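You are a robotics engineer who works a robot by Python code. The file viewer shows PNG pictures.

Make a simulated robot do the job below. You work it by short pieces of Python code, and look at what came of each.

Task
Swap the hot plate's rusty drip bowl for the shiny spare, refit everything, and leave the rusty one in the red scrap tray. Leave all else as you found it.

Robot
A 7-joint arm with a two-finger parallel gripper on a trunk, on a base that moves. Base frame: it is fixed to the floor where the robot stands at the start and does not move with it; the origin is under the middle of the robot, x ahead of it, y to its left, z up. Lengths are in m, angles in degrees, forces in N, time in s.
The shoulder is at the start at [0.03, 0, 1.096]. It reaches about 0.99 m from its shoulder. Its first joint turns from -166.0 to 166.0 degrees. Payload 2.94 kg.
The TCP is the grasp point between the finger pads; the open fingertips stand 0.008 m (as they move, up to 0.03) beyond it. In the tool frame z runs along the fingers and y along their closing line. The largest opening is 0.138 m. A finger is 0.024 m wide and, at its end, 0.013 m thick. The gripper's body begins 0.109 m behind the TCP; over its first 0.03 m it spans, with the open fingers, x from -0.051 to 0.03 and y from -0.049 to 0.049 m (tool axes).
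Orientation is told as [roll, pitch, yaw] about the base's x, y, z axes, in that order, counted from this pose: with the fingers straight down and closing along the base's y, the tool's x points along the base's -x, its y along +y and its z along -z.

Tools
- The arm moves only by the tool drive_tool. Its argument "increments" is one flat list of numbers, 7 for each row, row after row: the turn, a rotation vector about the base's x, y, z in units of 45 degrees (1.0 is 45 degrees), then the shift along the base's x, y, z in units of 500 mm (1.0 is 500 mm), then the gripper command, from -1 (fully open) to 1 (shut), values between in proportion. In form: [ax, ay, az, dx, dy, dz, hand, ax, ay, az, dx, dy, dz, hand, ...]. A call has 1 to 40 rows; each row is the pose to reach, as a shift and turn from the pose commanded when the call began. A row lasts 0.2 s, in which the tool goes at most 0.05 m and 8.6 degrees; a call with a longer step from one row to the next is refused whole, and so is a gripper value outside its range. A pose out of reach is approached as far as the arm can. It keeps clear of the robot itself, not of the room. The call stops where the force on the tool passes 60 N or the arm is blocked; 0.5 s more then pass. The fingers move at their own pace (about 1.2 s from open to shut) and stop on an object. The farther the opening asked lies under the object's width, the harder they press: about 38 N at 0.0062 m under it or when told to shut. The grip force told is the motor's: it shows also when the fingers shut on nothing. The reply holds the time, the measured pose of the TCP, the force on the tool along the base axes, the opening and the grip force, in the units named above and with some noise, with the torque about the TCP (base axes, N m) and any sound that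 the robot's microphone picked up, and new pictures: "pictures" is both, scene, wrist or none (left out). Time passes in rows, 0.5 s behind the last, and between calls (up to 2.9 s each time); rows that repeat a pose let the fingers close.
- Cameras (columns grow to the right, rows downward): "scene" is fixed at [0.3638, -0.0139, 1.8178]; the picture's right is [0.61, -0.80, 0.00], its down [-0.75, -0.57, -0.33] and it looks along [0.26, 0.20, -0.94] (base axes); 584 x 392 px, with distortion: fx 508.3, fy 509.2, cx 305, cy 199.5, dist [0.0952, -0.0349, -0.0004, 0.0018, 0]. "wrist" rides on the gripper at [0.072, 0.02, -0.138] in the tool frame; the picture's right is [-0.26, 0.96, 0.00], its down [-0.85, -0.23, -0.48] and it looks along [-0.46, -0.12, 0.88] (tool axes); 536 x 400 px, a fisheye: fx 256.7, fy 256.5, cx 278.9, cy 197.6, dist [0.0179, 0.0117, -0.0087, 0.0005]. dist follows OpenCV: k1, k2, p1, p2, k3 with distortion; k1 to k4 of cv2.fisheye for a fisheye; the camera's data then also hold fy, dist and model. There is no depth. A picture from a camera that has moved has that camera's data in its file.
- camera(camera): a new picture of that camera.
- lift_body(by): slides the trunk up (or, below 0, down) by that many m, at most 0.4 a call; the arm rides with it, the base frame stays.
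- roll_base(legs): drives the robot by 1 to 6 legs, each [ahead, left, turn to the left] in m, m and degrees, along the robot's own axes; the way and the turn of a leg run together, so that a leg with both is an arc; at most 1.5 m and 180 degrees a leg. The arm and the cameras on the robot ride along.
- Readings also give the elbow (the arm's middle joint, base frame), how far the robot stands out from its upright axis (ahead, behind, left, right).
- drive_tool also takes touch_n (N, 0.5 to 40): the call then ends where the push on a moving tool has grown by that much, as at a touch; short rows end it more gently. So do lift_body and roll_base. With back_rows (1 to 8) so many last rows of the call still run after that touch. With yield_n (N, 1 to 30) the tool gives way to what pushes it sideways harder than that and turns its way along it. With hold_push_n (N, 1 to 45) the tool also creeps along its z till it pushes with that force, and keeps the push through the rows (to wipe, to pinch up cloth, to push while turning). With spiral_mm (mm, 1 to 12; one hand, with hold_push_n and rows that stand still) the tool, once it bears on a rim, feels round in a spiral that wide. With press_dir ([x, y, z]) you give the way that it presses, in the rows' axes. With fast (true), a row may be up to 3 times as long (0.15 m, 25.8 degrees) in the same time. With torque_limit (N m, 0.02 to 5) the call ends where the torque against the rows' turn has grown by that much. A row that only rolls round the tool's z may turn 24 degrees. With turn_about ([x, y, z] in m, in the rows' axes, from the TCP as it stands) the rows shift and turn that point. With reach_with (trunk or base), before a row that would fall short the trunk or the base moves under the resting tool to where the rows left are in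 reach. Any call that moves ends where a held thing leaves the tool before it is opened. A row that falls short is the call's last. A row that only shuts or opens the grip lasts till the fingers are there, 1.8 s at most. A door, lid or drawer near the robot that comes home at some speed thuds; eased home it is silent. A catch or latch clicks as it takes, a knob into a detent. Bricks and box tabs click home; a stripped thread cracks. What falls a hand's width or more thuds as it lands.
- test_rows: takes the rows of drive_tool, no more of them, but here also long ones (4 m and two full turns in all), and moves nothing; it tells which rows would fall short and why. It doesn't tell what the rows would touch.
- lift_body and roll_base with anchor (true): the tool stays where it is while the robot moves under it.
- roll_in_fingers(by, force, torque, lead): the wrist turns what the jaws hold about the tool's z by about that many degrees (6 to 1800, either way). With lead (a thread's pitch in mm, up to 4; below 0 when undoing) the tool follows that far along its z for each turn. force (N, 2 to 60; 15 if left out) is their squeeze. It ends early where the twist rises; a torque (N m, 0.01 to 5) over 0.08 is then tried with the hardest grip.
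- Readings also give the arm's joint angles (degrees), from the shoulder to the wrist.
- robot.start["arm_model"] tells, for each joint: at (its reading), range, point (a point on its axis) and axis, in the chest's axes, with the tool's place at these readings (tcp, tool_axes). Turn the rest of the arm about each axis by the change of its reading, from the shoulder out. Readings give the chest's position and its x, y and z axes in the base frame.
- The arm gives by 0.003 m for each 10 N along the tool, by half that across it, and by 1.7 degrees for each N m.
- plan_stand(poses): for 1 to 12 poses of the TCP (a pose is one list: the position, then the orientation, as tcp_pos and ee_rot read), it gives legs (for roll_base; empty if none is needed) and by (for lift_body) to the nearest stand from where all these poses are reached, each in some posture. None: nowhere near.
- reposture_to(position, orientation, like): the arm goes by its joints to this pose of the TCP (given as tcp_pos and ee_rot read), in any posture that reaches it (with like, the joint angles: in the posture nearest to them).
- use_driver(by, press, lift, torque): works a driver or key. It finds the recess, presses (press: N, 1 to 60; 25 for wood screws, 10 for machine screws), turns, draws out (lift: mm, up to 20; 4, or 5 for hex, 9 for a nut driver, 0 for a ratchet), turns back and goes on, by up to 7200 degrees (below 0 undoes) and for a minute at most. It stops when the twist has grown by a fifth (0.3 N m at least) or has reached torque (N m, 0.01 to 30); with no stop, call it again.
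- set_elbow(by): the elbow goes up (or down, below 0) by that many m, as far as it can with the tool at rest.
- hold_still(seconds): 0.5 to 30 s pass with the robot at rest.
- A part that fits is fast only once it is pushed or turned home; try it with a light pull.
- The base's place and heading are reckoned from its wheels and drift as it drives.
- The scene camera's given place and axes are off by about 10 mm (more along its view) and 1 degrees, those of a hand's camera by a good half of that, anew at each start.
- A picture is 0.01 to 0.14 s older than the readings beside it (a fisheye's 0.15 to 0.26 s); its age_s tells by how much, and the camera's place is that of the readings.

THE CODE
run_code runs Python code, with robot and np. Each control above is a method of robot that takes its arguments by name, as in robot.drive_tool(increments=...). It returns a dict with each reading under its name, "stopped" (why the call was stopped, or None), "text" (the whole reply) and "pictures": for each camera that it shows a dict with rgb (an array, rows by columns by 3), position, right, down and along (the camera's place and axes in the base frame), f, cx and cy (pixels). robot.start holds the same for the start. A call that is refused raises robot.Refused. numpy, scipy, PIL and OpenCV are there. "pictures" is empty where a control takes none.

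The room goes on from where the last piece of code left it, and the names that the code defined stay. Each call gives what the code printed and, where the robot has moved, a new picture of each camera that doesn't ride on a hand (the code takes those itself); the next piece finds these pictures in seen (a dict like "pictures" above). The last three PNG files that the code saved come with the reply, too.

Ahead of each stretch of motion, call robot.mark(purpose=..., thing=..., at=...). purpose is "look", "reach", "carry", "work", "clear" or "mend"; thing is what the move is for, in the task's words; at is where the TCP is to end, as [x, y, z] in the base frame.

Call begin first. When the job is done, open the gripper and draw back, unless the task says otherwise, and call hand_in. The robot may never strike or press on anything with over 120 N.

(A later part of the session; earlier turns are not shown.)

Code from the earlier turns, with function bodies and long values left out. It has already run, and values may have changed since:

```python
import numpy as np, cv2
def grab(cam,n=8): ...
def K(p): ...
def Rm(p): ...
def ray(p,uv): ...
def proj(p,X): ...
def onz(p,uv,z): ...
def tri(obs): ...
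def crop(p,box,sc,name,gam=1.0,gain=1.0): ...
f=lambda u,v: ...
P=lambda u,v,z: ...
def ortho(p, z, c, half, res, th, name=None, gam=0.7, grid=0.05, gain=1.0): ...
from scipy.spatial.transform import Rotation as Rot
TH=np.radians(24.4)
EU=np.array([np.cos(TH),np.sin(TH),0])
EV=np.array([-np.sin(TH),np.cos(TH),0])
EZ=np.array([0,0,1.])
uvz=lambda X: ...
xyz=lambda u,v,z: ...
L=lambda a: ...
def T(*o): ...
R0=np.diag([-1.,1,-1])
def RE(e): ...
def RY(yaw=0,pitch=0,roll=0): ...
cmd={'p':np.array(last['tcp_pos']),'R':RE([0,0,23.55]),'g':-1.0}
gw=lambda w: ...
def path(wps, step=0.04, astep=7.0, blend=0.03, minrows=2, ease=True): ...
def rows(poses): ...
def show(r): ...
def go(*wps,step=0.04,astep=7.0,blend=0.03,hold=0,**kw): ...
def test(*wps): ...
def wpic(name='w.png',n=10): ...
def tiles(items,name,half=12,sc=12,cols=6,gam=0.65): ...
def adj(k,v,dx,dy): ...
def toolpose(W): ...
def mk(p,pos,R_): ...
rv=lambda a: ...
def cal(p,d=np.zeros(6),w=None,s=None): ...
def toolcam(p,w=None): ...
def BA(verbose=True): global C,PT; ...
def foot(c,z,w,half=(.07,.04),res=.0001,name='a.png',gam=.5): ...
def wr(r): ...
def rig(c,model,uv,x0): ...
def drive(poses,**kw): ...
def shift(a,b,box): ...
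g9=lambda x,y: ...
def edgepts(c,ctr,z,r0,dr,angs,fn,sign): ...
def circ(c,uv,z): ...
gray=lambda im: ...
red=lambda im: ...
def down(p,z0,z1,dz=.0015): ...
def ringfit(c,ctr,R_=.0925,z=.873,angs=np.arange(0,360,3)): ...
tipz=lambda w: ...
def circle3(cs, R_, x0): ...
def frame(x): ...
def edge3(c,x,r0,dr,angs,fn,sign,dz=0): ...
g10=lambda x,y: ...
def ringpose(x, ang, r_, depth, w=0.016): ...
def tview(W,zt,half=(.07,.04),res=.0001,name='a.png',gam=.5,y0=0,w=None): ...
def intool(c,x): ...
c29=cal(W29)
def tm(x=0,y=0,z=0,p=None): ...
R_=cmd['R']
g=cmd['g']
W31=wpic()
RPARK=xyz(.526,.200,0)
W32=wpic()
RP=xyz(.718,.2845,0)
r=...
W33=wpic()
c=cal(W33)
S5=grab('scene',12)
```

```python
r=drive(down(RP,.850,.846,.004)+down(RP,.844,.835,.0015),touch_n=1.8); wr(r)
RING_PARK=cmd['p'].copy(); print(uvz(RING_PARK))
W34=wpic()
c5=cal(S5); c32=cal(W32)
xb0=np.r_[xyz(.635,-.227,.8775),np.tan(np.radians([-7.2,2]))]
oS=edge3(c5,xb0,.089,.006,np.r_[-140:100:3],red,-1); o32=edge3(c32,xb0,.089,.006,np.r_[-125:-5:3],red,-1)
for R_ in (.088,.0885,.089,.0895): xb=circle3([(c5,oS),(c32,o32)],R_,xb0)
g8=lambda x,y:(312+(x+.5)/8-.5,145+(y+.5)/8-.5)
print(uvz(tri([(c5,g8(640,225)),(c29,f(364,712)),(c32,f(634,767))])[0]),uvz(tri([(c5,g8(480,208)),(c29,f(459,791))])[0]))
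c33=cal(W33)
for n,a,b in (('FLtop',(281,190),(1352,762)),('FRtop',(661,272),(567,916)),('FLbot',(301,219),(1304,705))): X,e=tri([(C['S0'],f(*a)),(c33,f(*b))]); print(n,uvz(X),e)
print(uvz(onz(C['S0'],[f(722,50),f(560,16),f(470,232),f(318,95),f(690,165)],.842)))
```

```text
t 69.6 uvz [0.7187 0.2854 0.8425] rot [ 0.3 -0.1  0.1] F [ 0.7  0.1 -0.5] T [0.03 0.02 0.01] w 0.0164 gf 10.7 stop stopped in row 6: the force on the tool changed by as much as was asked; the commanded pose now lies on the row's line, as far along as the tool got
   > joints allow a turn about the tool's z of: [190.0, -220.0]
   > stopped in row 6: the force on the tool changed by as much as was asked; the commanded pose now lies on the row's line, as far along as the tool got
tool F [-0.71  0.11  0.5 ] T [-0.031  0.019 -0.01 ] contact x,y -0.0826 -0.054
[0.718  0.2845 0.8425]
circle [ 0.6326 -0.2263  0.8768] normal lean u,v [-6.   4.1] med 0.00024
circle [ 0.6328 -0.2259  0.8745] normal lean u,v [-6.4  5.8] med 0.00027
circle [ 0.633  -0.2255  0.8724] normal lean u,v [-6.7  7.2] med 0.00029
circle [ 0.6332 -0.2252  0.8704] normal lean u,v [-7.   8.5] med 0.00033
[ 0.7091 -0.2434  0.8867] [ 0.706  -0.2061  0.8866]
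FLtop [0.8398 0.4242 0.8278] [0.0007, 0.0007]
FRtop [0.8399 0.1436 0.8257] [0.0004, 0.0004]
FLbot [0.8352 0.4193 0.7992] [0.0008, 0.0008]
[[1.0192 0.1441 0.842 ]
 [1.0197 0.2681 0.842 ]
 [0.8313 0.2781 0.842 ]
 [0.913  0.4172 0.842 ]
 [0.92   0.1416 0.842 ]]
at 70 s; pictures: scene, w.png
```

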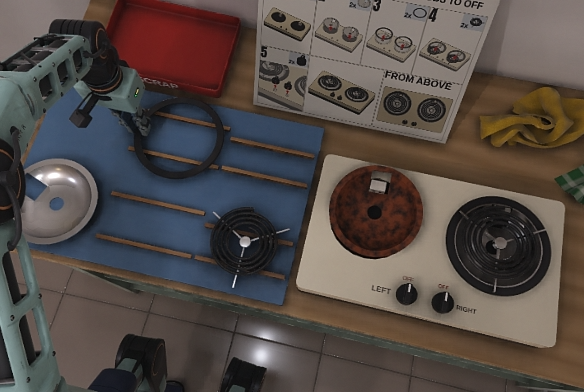

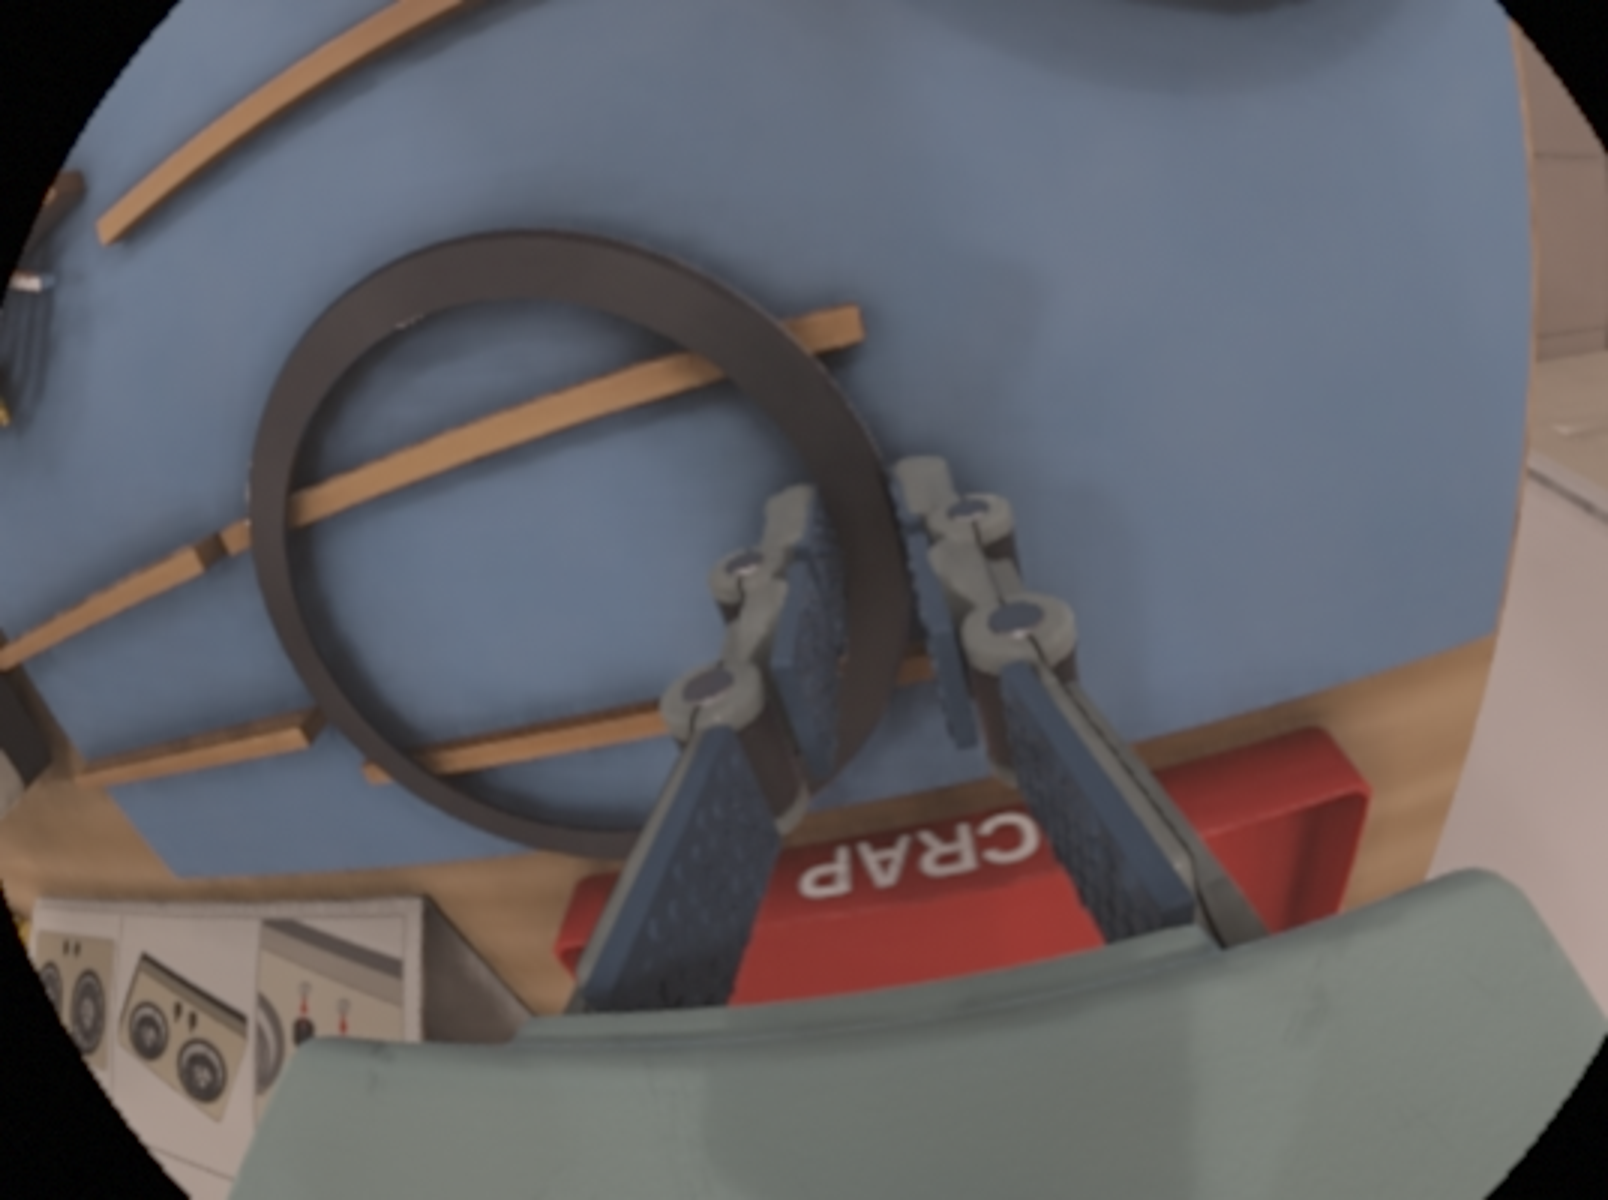

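```python
robot.mark(purpose='clear',thing="trim ring",at=L(RING_PARK+.03*EZ))
r=drive([(cmd['p'],cmd['R'],gw(.026))]*2)
W35=wpic(None)
xb=np.r_[xyz(.6335,-.2265,.877),np.tan(np.radians([-7.2,2]))]
p,R_=ringpose(xb,1.5,.081,-.015); print(uvz(p))
robot.mark(purpose='reach',thing="rusty drip bowl",at=L(ringpose(xb,1.5,.081,.008)[0]))
wp=[(RING_PARK+.05*EZ,None,None),(xyz(.70,.15,.955),RY(-22),None),(p+.022*EZ+.015*EV-.003*EU,R_,None),(p,None,None)]
test(*wp)
r=go(*wp,step=0.036,blend=.02)
W36=wpic(); c=cal(W36); tview(W36,.044);
o=edge3(c,xb,.088,.006,np.r_[30:300:3],red,-1)
x1=circle3([(c,o)],.088,xb); intool(c,x1)
x2=circle3([(c,o),(c5,oS),(c32,o32)],.088,xb); intool(c,x2)
```

```text
t 70.4 uvz [0.7187 0.2854 0.8425] rot [0.4 0.  0.1] F [ 0.3 -0.7 -0.5] T [-0.    0.01  0.  ] w 0.0256 gf 0.0 stop None
   > mean force: [-0.04, 0.13, 0.11]
   > joints allow a turn about the tool's z of: [190.0, -220.0]
[ 0.7082 -0.2225  0.9317]
every row is in reach
t 74.7 uvz [ 0.7079 -0.2218  0.933 ] rot [  7.1  -2.2 -88.4] F [-0.1 -0.   1.3] T [-0.03 -0.02 -0.04] w 0.0256 gf 0.0 stop None
   > joints allow a turn about the tool's z of: [140.0, -250.0]
circle [ 0.6344 -0.2279  0.8769] normal lean u,v [-4.9 -0.4] med 0.00028
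  in tool [-0.004  -0.0796  0.0453] lean [-2.6  2.3]
circle [ 0.6324 -0.2266  0.8773] normal lean u,v [-6.1  3.5] med 0.00037
  in tool [-0.0027 -0.0816  0.0447] lean [1.3 1.2]
at 75 s; pictures: scene, w.png, a.png
```

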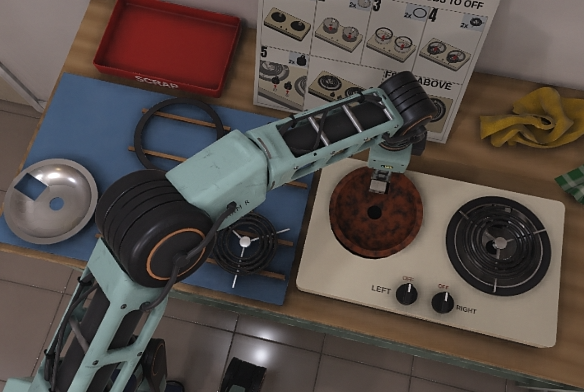

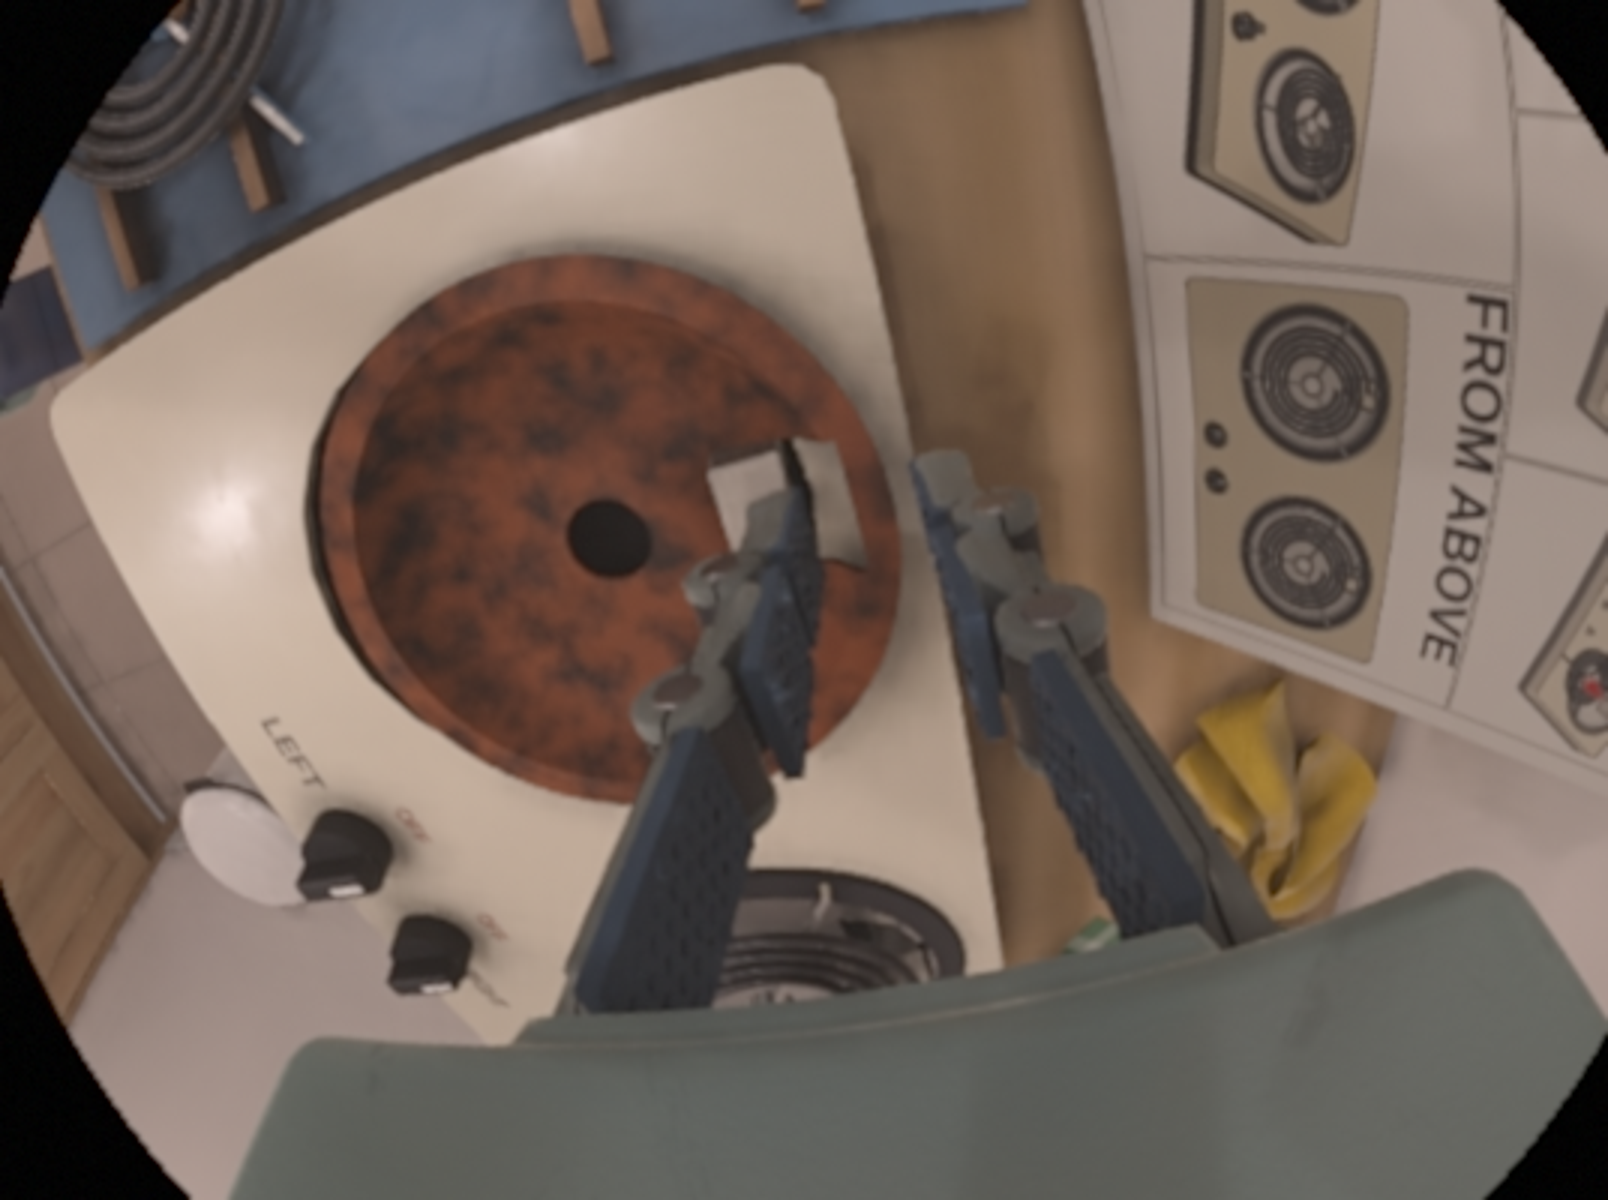

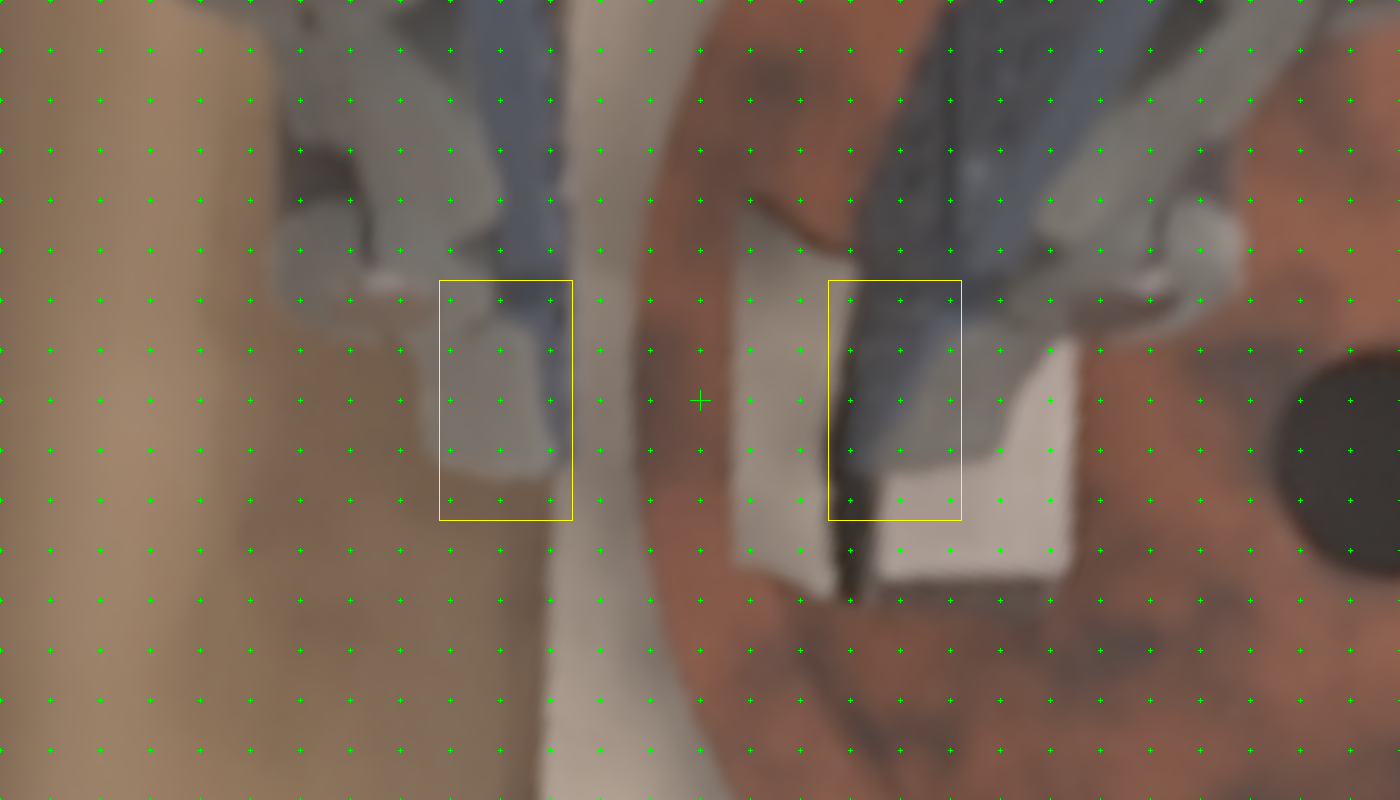

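```python
R_=cmd['R']; g=cmd['g']
r=drive([(tm(-min(z/4,.0018),min(z/8,.001),z),R_,g) for z in (.004,.008,.011,.0135,.016,.018,.02,.0215,.0225)],touch_n=2.2); wr(r)
W37=wpic(None); tview(W37,.022,name='b.png')
if not r['stopped']:
    r=drive([(cmd['p'],R_,gw(w)) for w in (.02,.014,.0085,.0085,.0085)]); wr(r)
    W38=wpic(); tview(W38,.022);
```

```text
t 76.7 uvz [ 0.7127 -0.2252  0.9082] rot [  7.1  -2.2 -88.4] F [-0.2 -0.9 -0.9] T [ 0.03  0.01 -0.01] w 0.0256 gf 0.1 stop None
   > joints allow a turn about the tool's z of: [140.0, -250.0]
tool F [-0.86 -0.33  0.9 ] T [0.01  0.025 0.013] contact x,y -0.0583 -0.0008
t 78.0 uvz [ 0.7124 -0.2252  0.9082] rot [  7.1  -2.2 -88.4] F [-0.4 -0.  -0.1] T [ 0.02  0.01 -0.01] w 0.0104 gf 6.6 stop None
   > mean force: [-0.1, -0.14, -0.23]
   > joints allow a turn about the tool's z of: [140.0, -250.0]
tool F [-0.   -0.46  0.04] T [0.014 0.016 0.012] contact x,y -0.3738 -0.0091
at 78 s; pictures: scene, b.png, w.png, a.png
```

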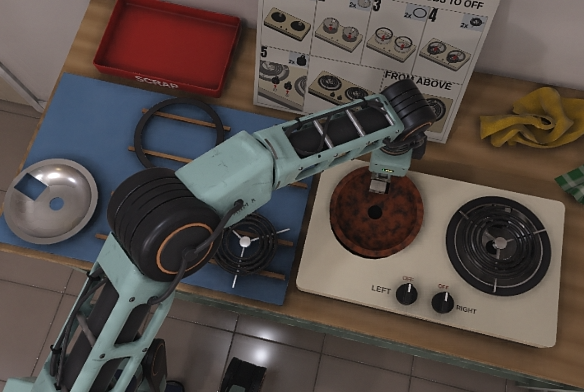

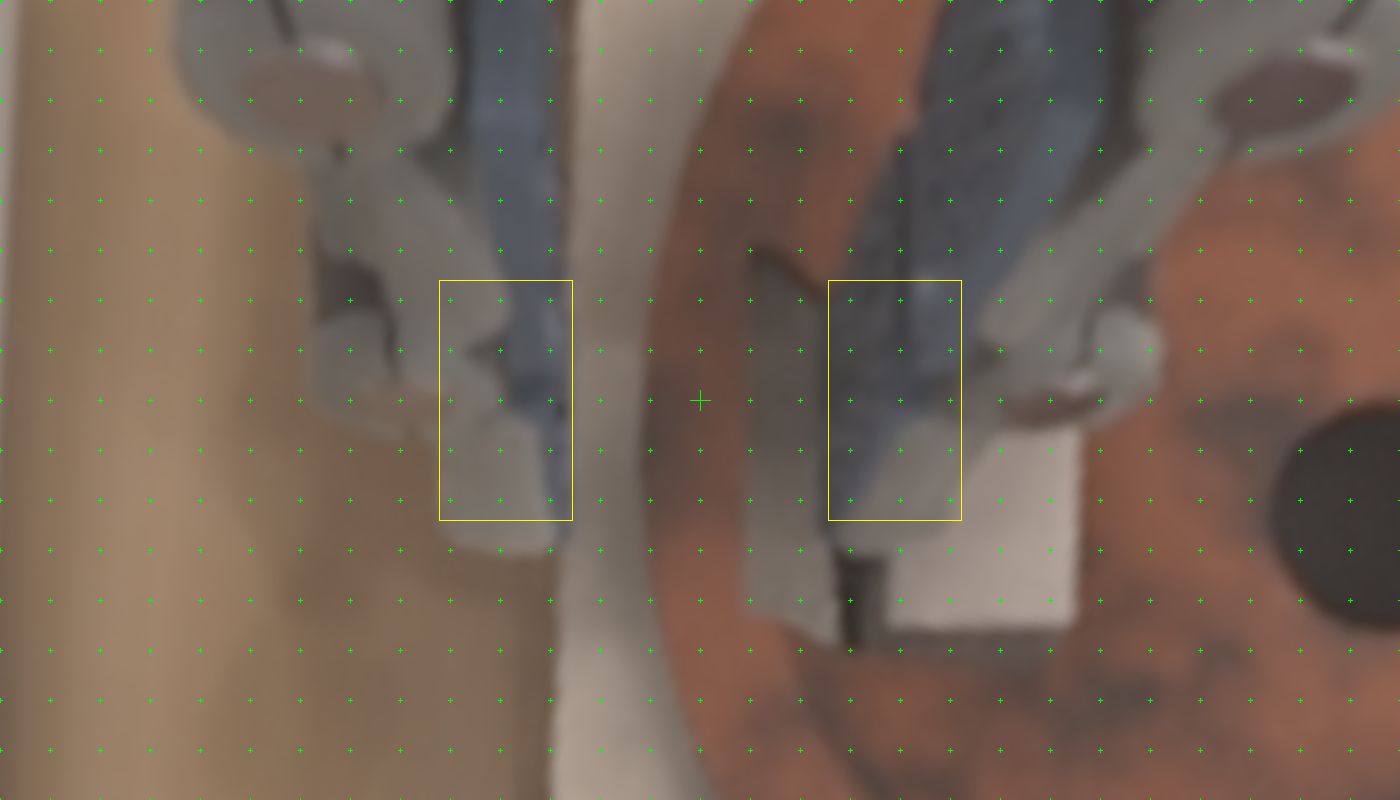

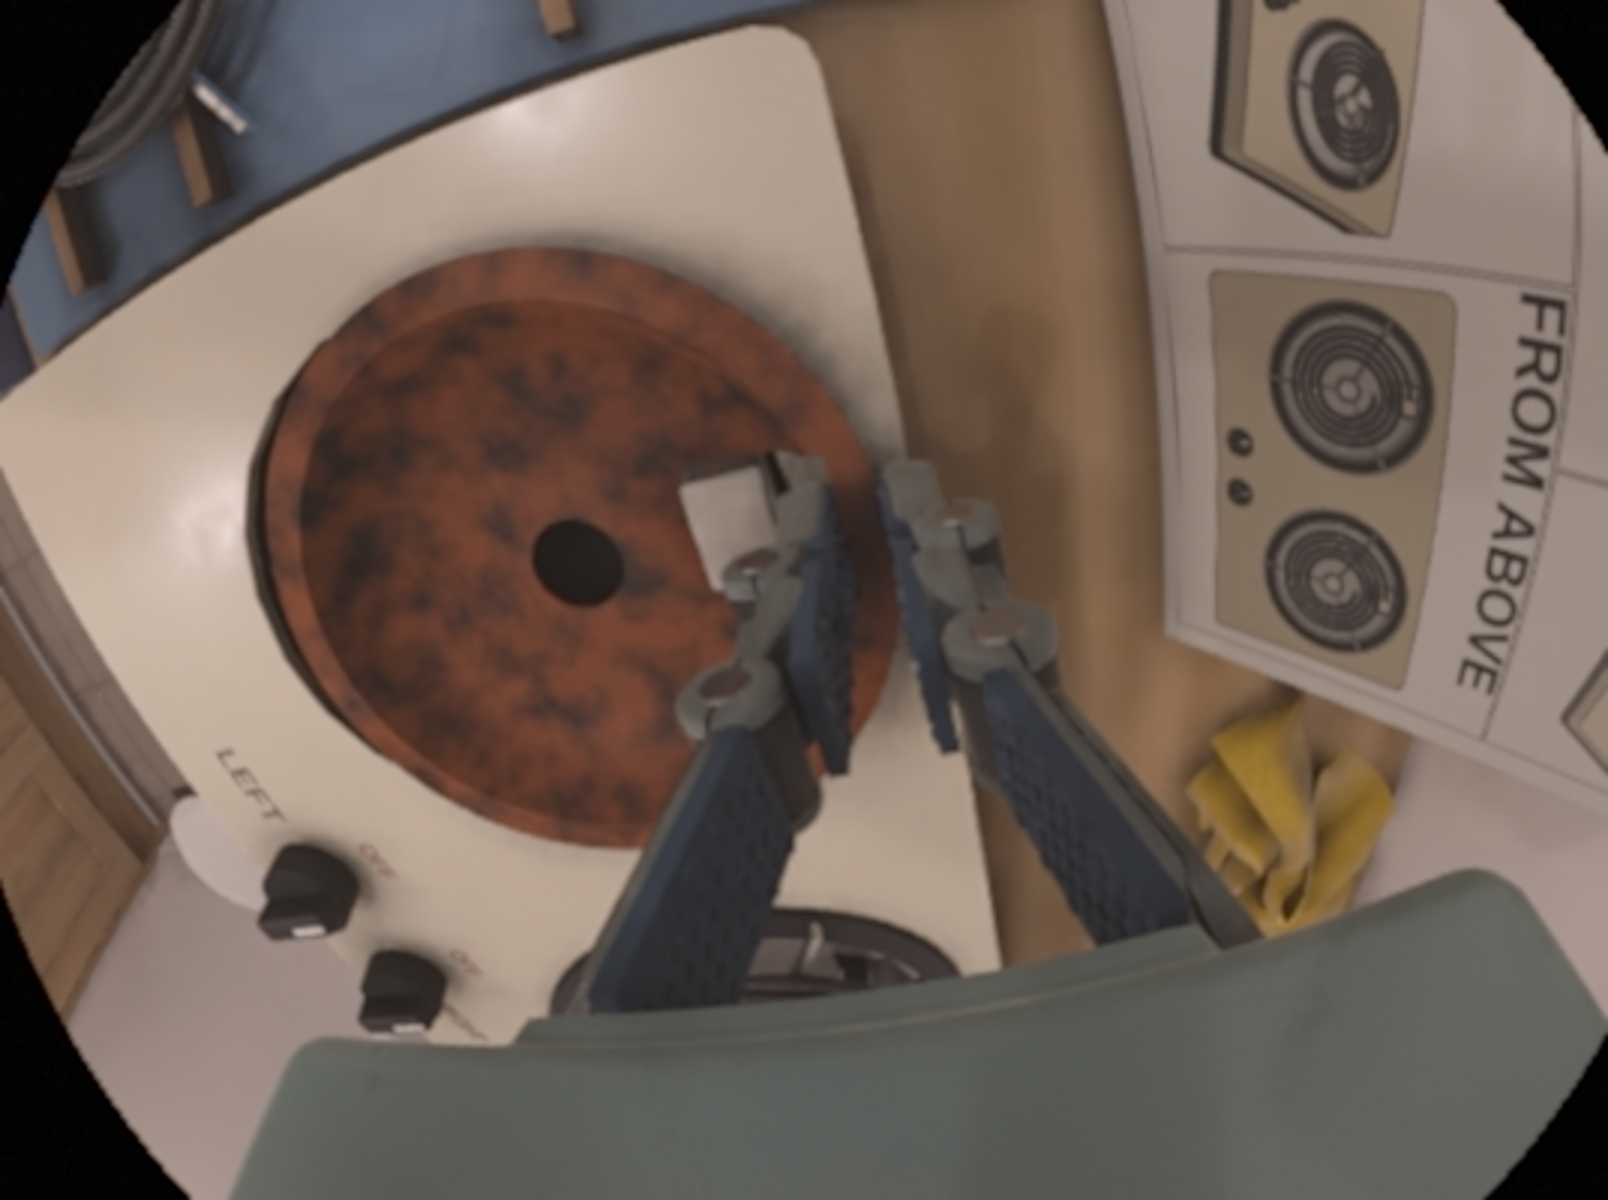

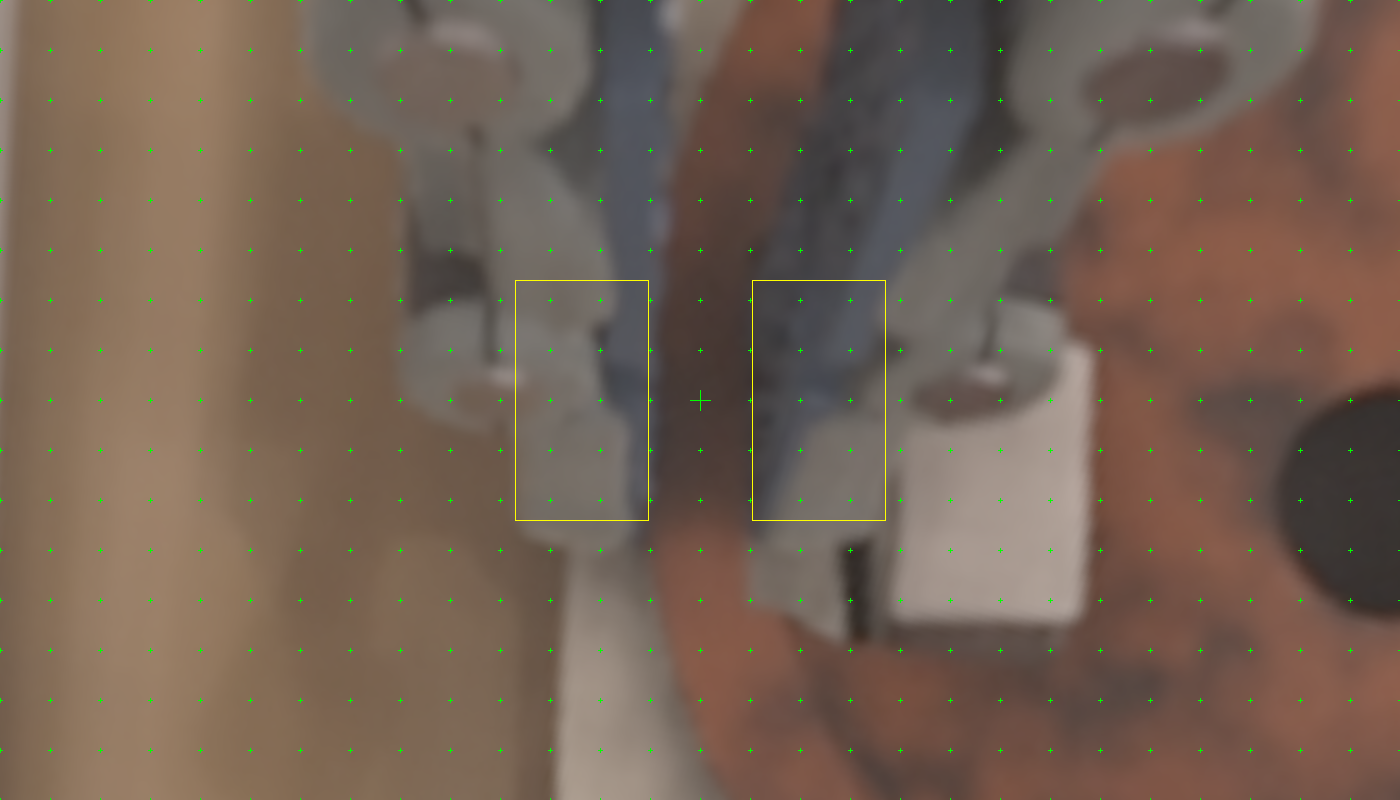

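```python
r=drive([(cmd['p'],R_,gw(.005))]); wr(r)
robot.mark(purpose='carry',thing="rusty drip bowl",at=L(xyz(.872,.29,.855)))
r=go((cmd['p']+.04*EZ-.003*EU,None,None),step=0.005,touch_n=6); wr(r)
W39=wpic()
```

```text
t 78.9 uvz [ 0.7124 -0.2251  0.9083] rot [  7.1  -2.2 -88.5] F [-0.1  0.8 -0.3] T [ 0.    0.01 -0.08] w 0.0104 gf 22.0 stop None
   > mean force: [-0.48, 0.07, 0.04]
   > joints allow a turn about the tool's z of: [140.0, -250.0]
tool F [ 0.82 -0.09  0.26] T [ 0.012 -0.006  0.08 ] contact x,y 0.1199 0.0358
t 81.4 uvz [ 0.7088 -0.2246  0.9512] rot [  7.2  -2.2 -88.5] F [ 0.2  0.5 -1. ] T [-0.03 -0.07  0.  ] w 0.0104 gf 22.6 stop None
   > joints allow a turn about the tool's z of: [140.0, -250.0]
tool F [0.58 0.14 1.  ] T [-0.072 -0.035 -0.002] contact x,y 0.053 -0.0673
at 81 s; pictures: scene, w.png
```

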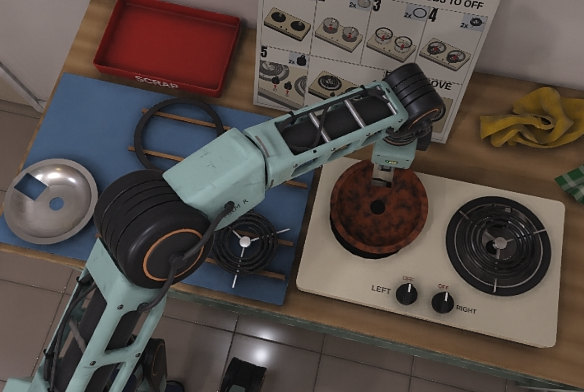

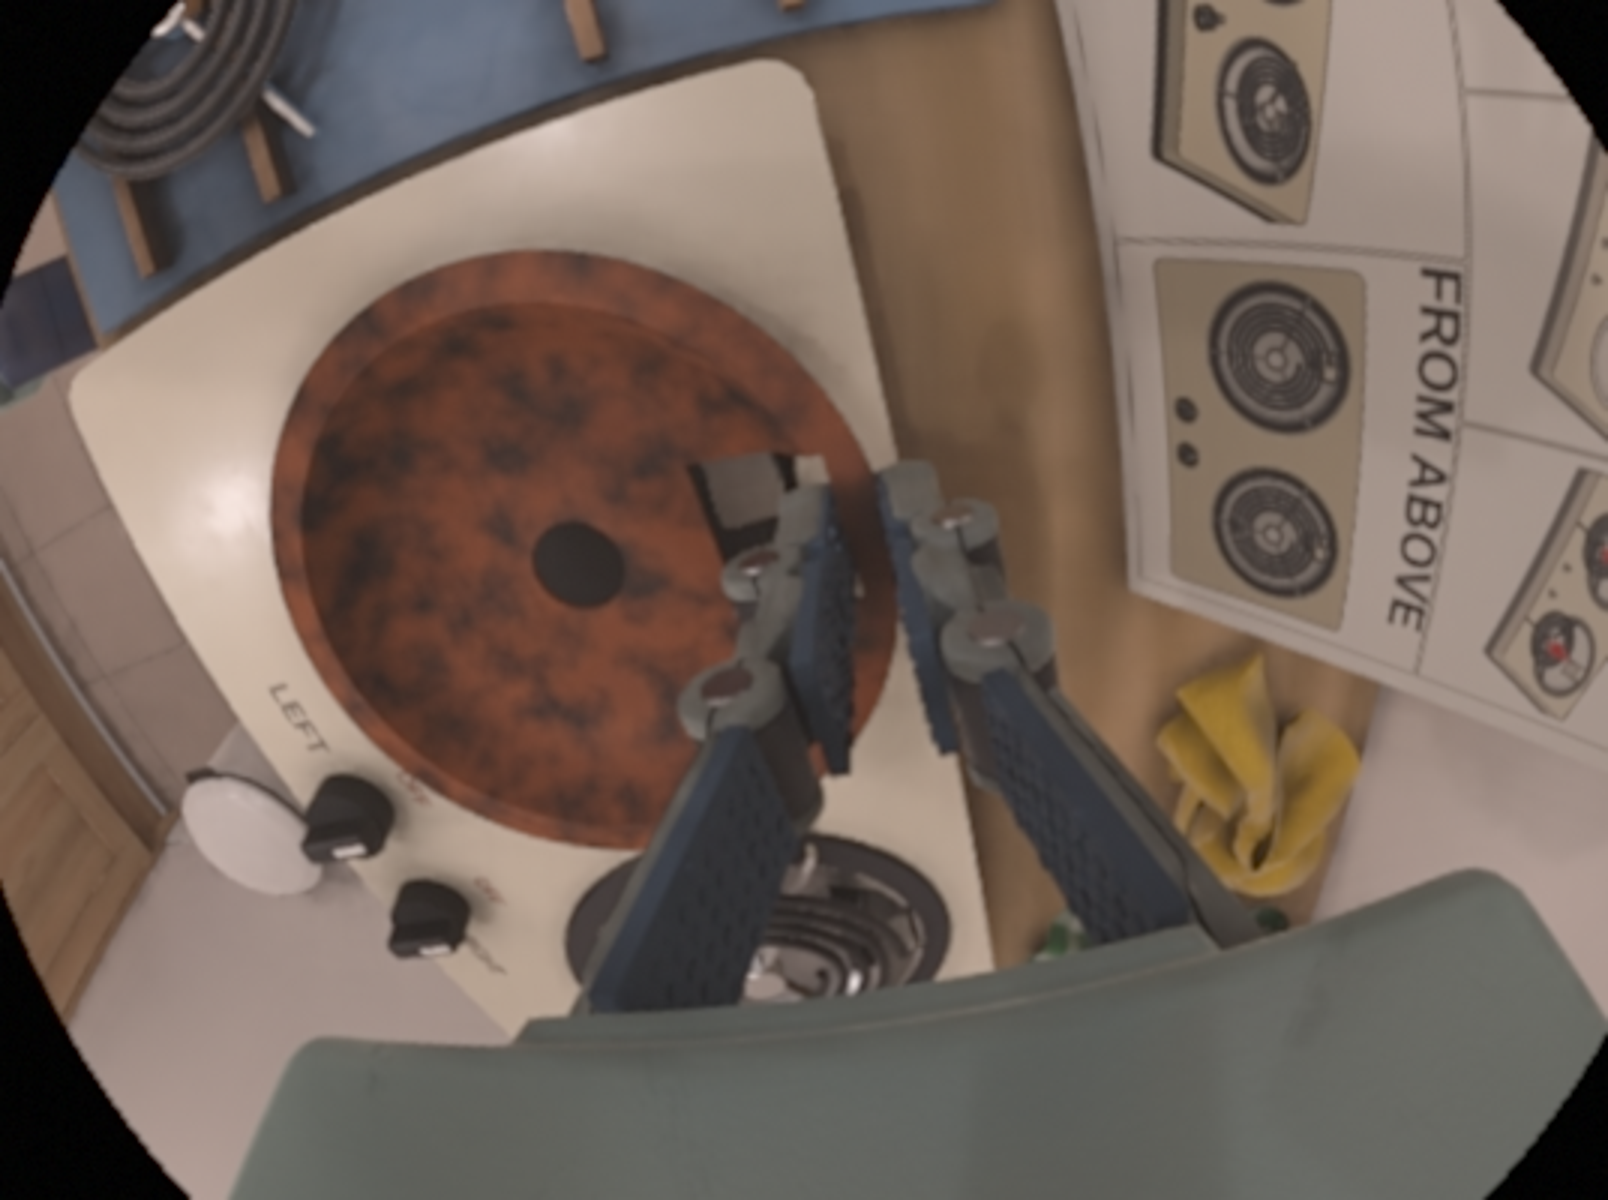

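```python
ortho(C['S0'],.828,xyz(.935,.28,0),(.17,.13),.00025,TH,'a.png',0.6,0.01);
BC=np.array([0,-.083,.0215])
def bowlpose(u,v,z,yaw,tilt=0):
    R_=Rot.from_rotvec(-np.radians(tilt)*RY(12).apply([0,1,0]))*RY(yaw)
    return xyz(u,v,z)-(R_.as_matrix()@R0)@BC,R_,None
for tilt in (5,7,9,11):
    wp=[bowlpose(.625,-.17,.935,-82,3),bowlpose(.64,.08,.93,-25,0),bowlpose(.76,.24,.91,20,4),bowlpose(.91,.25,.89,45,tilt),bowlpose(.933,.25,.868,45,tilt),bowlpose(.933,.25,.83,45,tilt)]
    print(tilt,uvz(wp[-1][0]),len(path(wp))); test(*wp)
```

```text
5 [0.8726 0.3083 0.8475] 24
would fall short: row 22, 23, 24 (row 22: the arm is stretched; short by 0.014 m and 1.0 degrees; no clear posture reaches the last pose from here; it does with the base 0.1 m ahead and 0.0 to the left; it does with the tool turned by [6.0, -14.0, 0.0] degrees about the base axes; with reach_with the robot looks for a place from which the rows are in reach)
7 [0.8721 0.3082 0.8458] 24
every row is in reach
9 [0.8716 0.3081 0.8442] 24
every row is in reach
11 [0.8711 0.308  0.8425] 24
every row is in reach
at 81 s; pictures: scene, a.png
```

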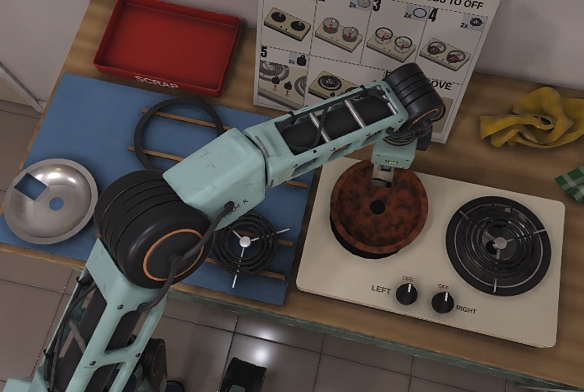

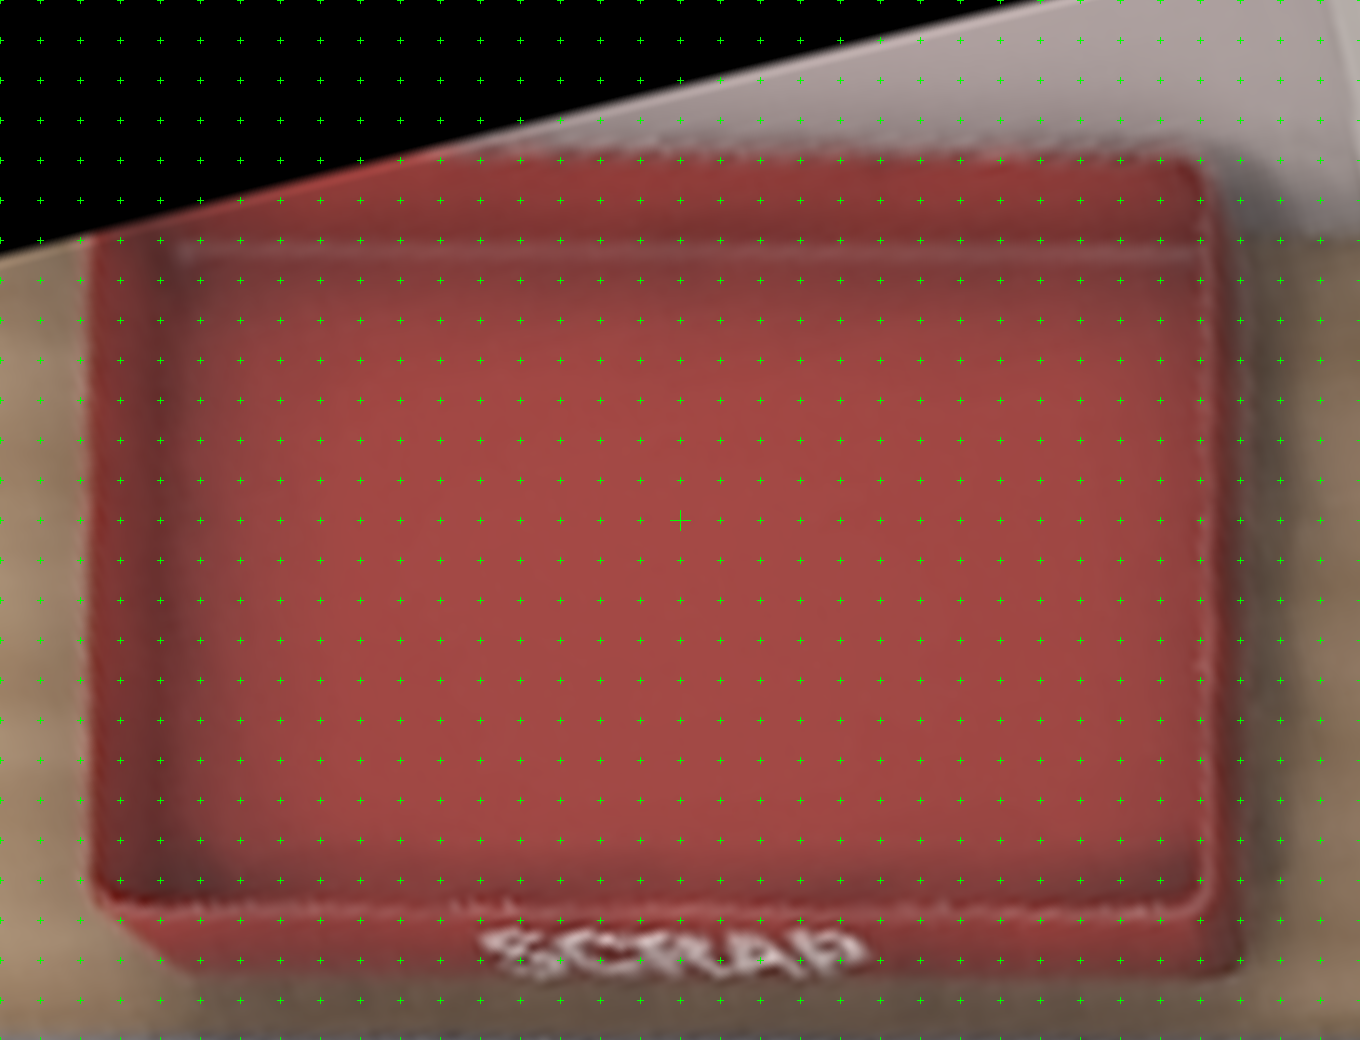

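```python
wp=[bowlpose(.625,-.17,.935,-82,3),bowlpose(.64,.08,.93,-25,0),bowlpose(.76,.24,.91,20,5),bowlpose(.905,.25,.885,45,10),bowlpose(.929,.25,.866,45,10)]
r=go(*wp,step=0.03,astep=6,blend=.04); wr(r)
W40=wpic(); c=cal(W40); t,Rt=c['tool']; print('bowl',uvz(t+Rt@BC))
ortho(c,.828,xyz(.935,.28,0),(.17,.13),.00025,TH,'a.png',0.6,0.01)
S6=grab('scene',12); crop(S6,(312,160,432,280),9,'b.png',0.5)
```

```text
t 87.4 uvz [0.8665 0.3103 0.8793] rot [-5.3 -8.5 45.5] F [ 0.5 -1.1 -1.1] T [0.02 0.04 0.  ] w 0.0104 gf 22.6 stop None
   > joints allow a turn about the tool's z of: [210.0, -150.0]
tool F [ 0.6  -1.02  1.12] T [-0.037  0.014  0.004] contact x,y 0.0042 -0.0618
bowl [0.9292 0.2533 0.8659]
at 87 s; pictures: scene, w.png, a.png, b.png
```

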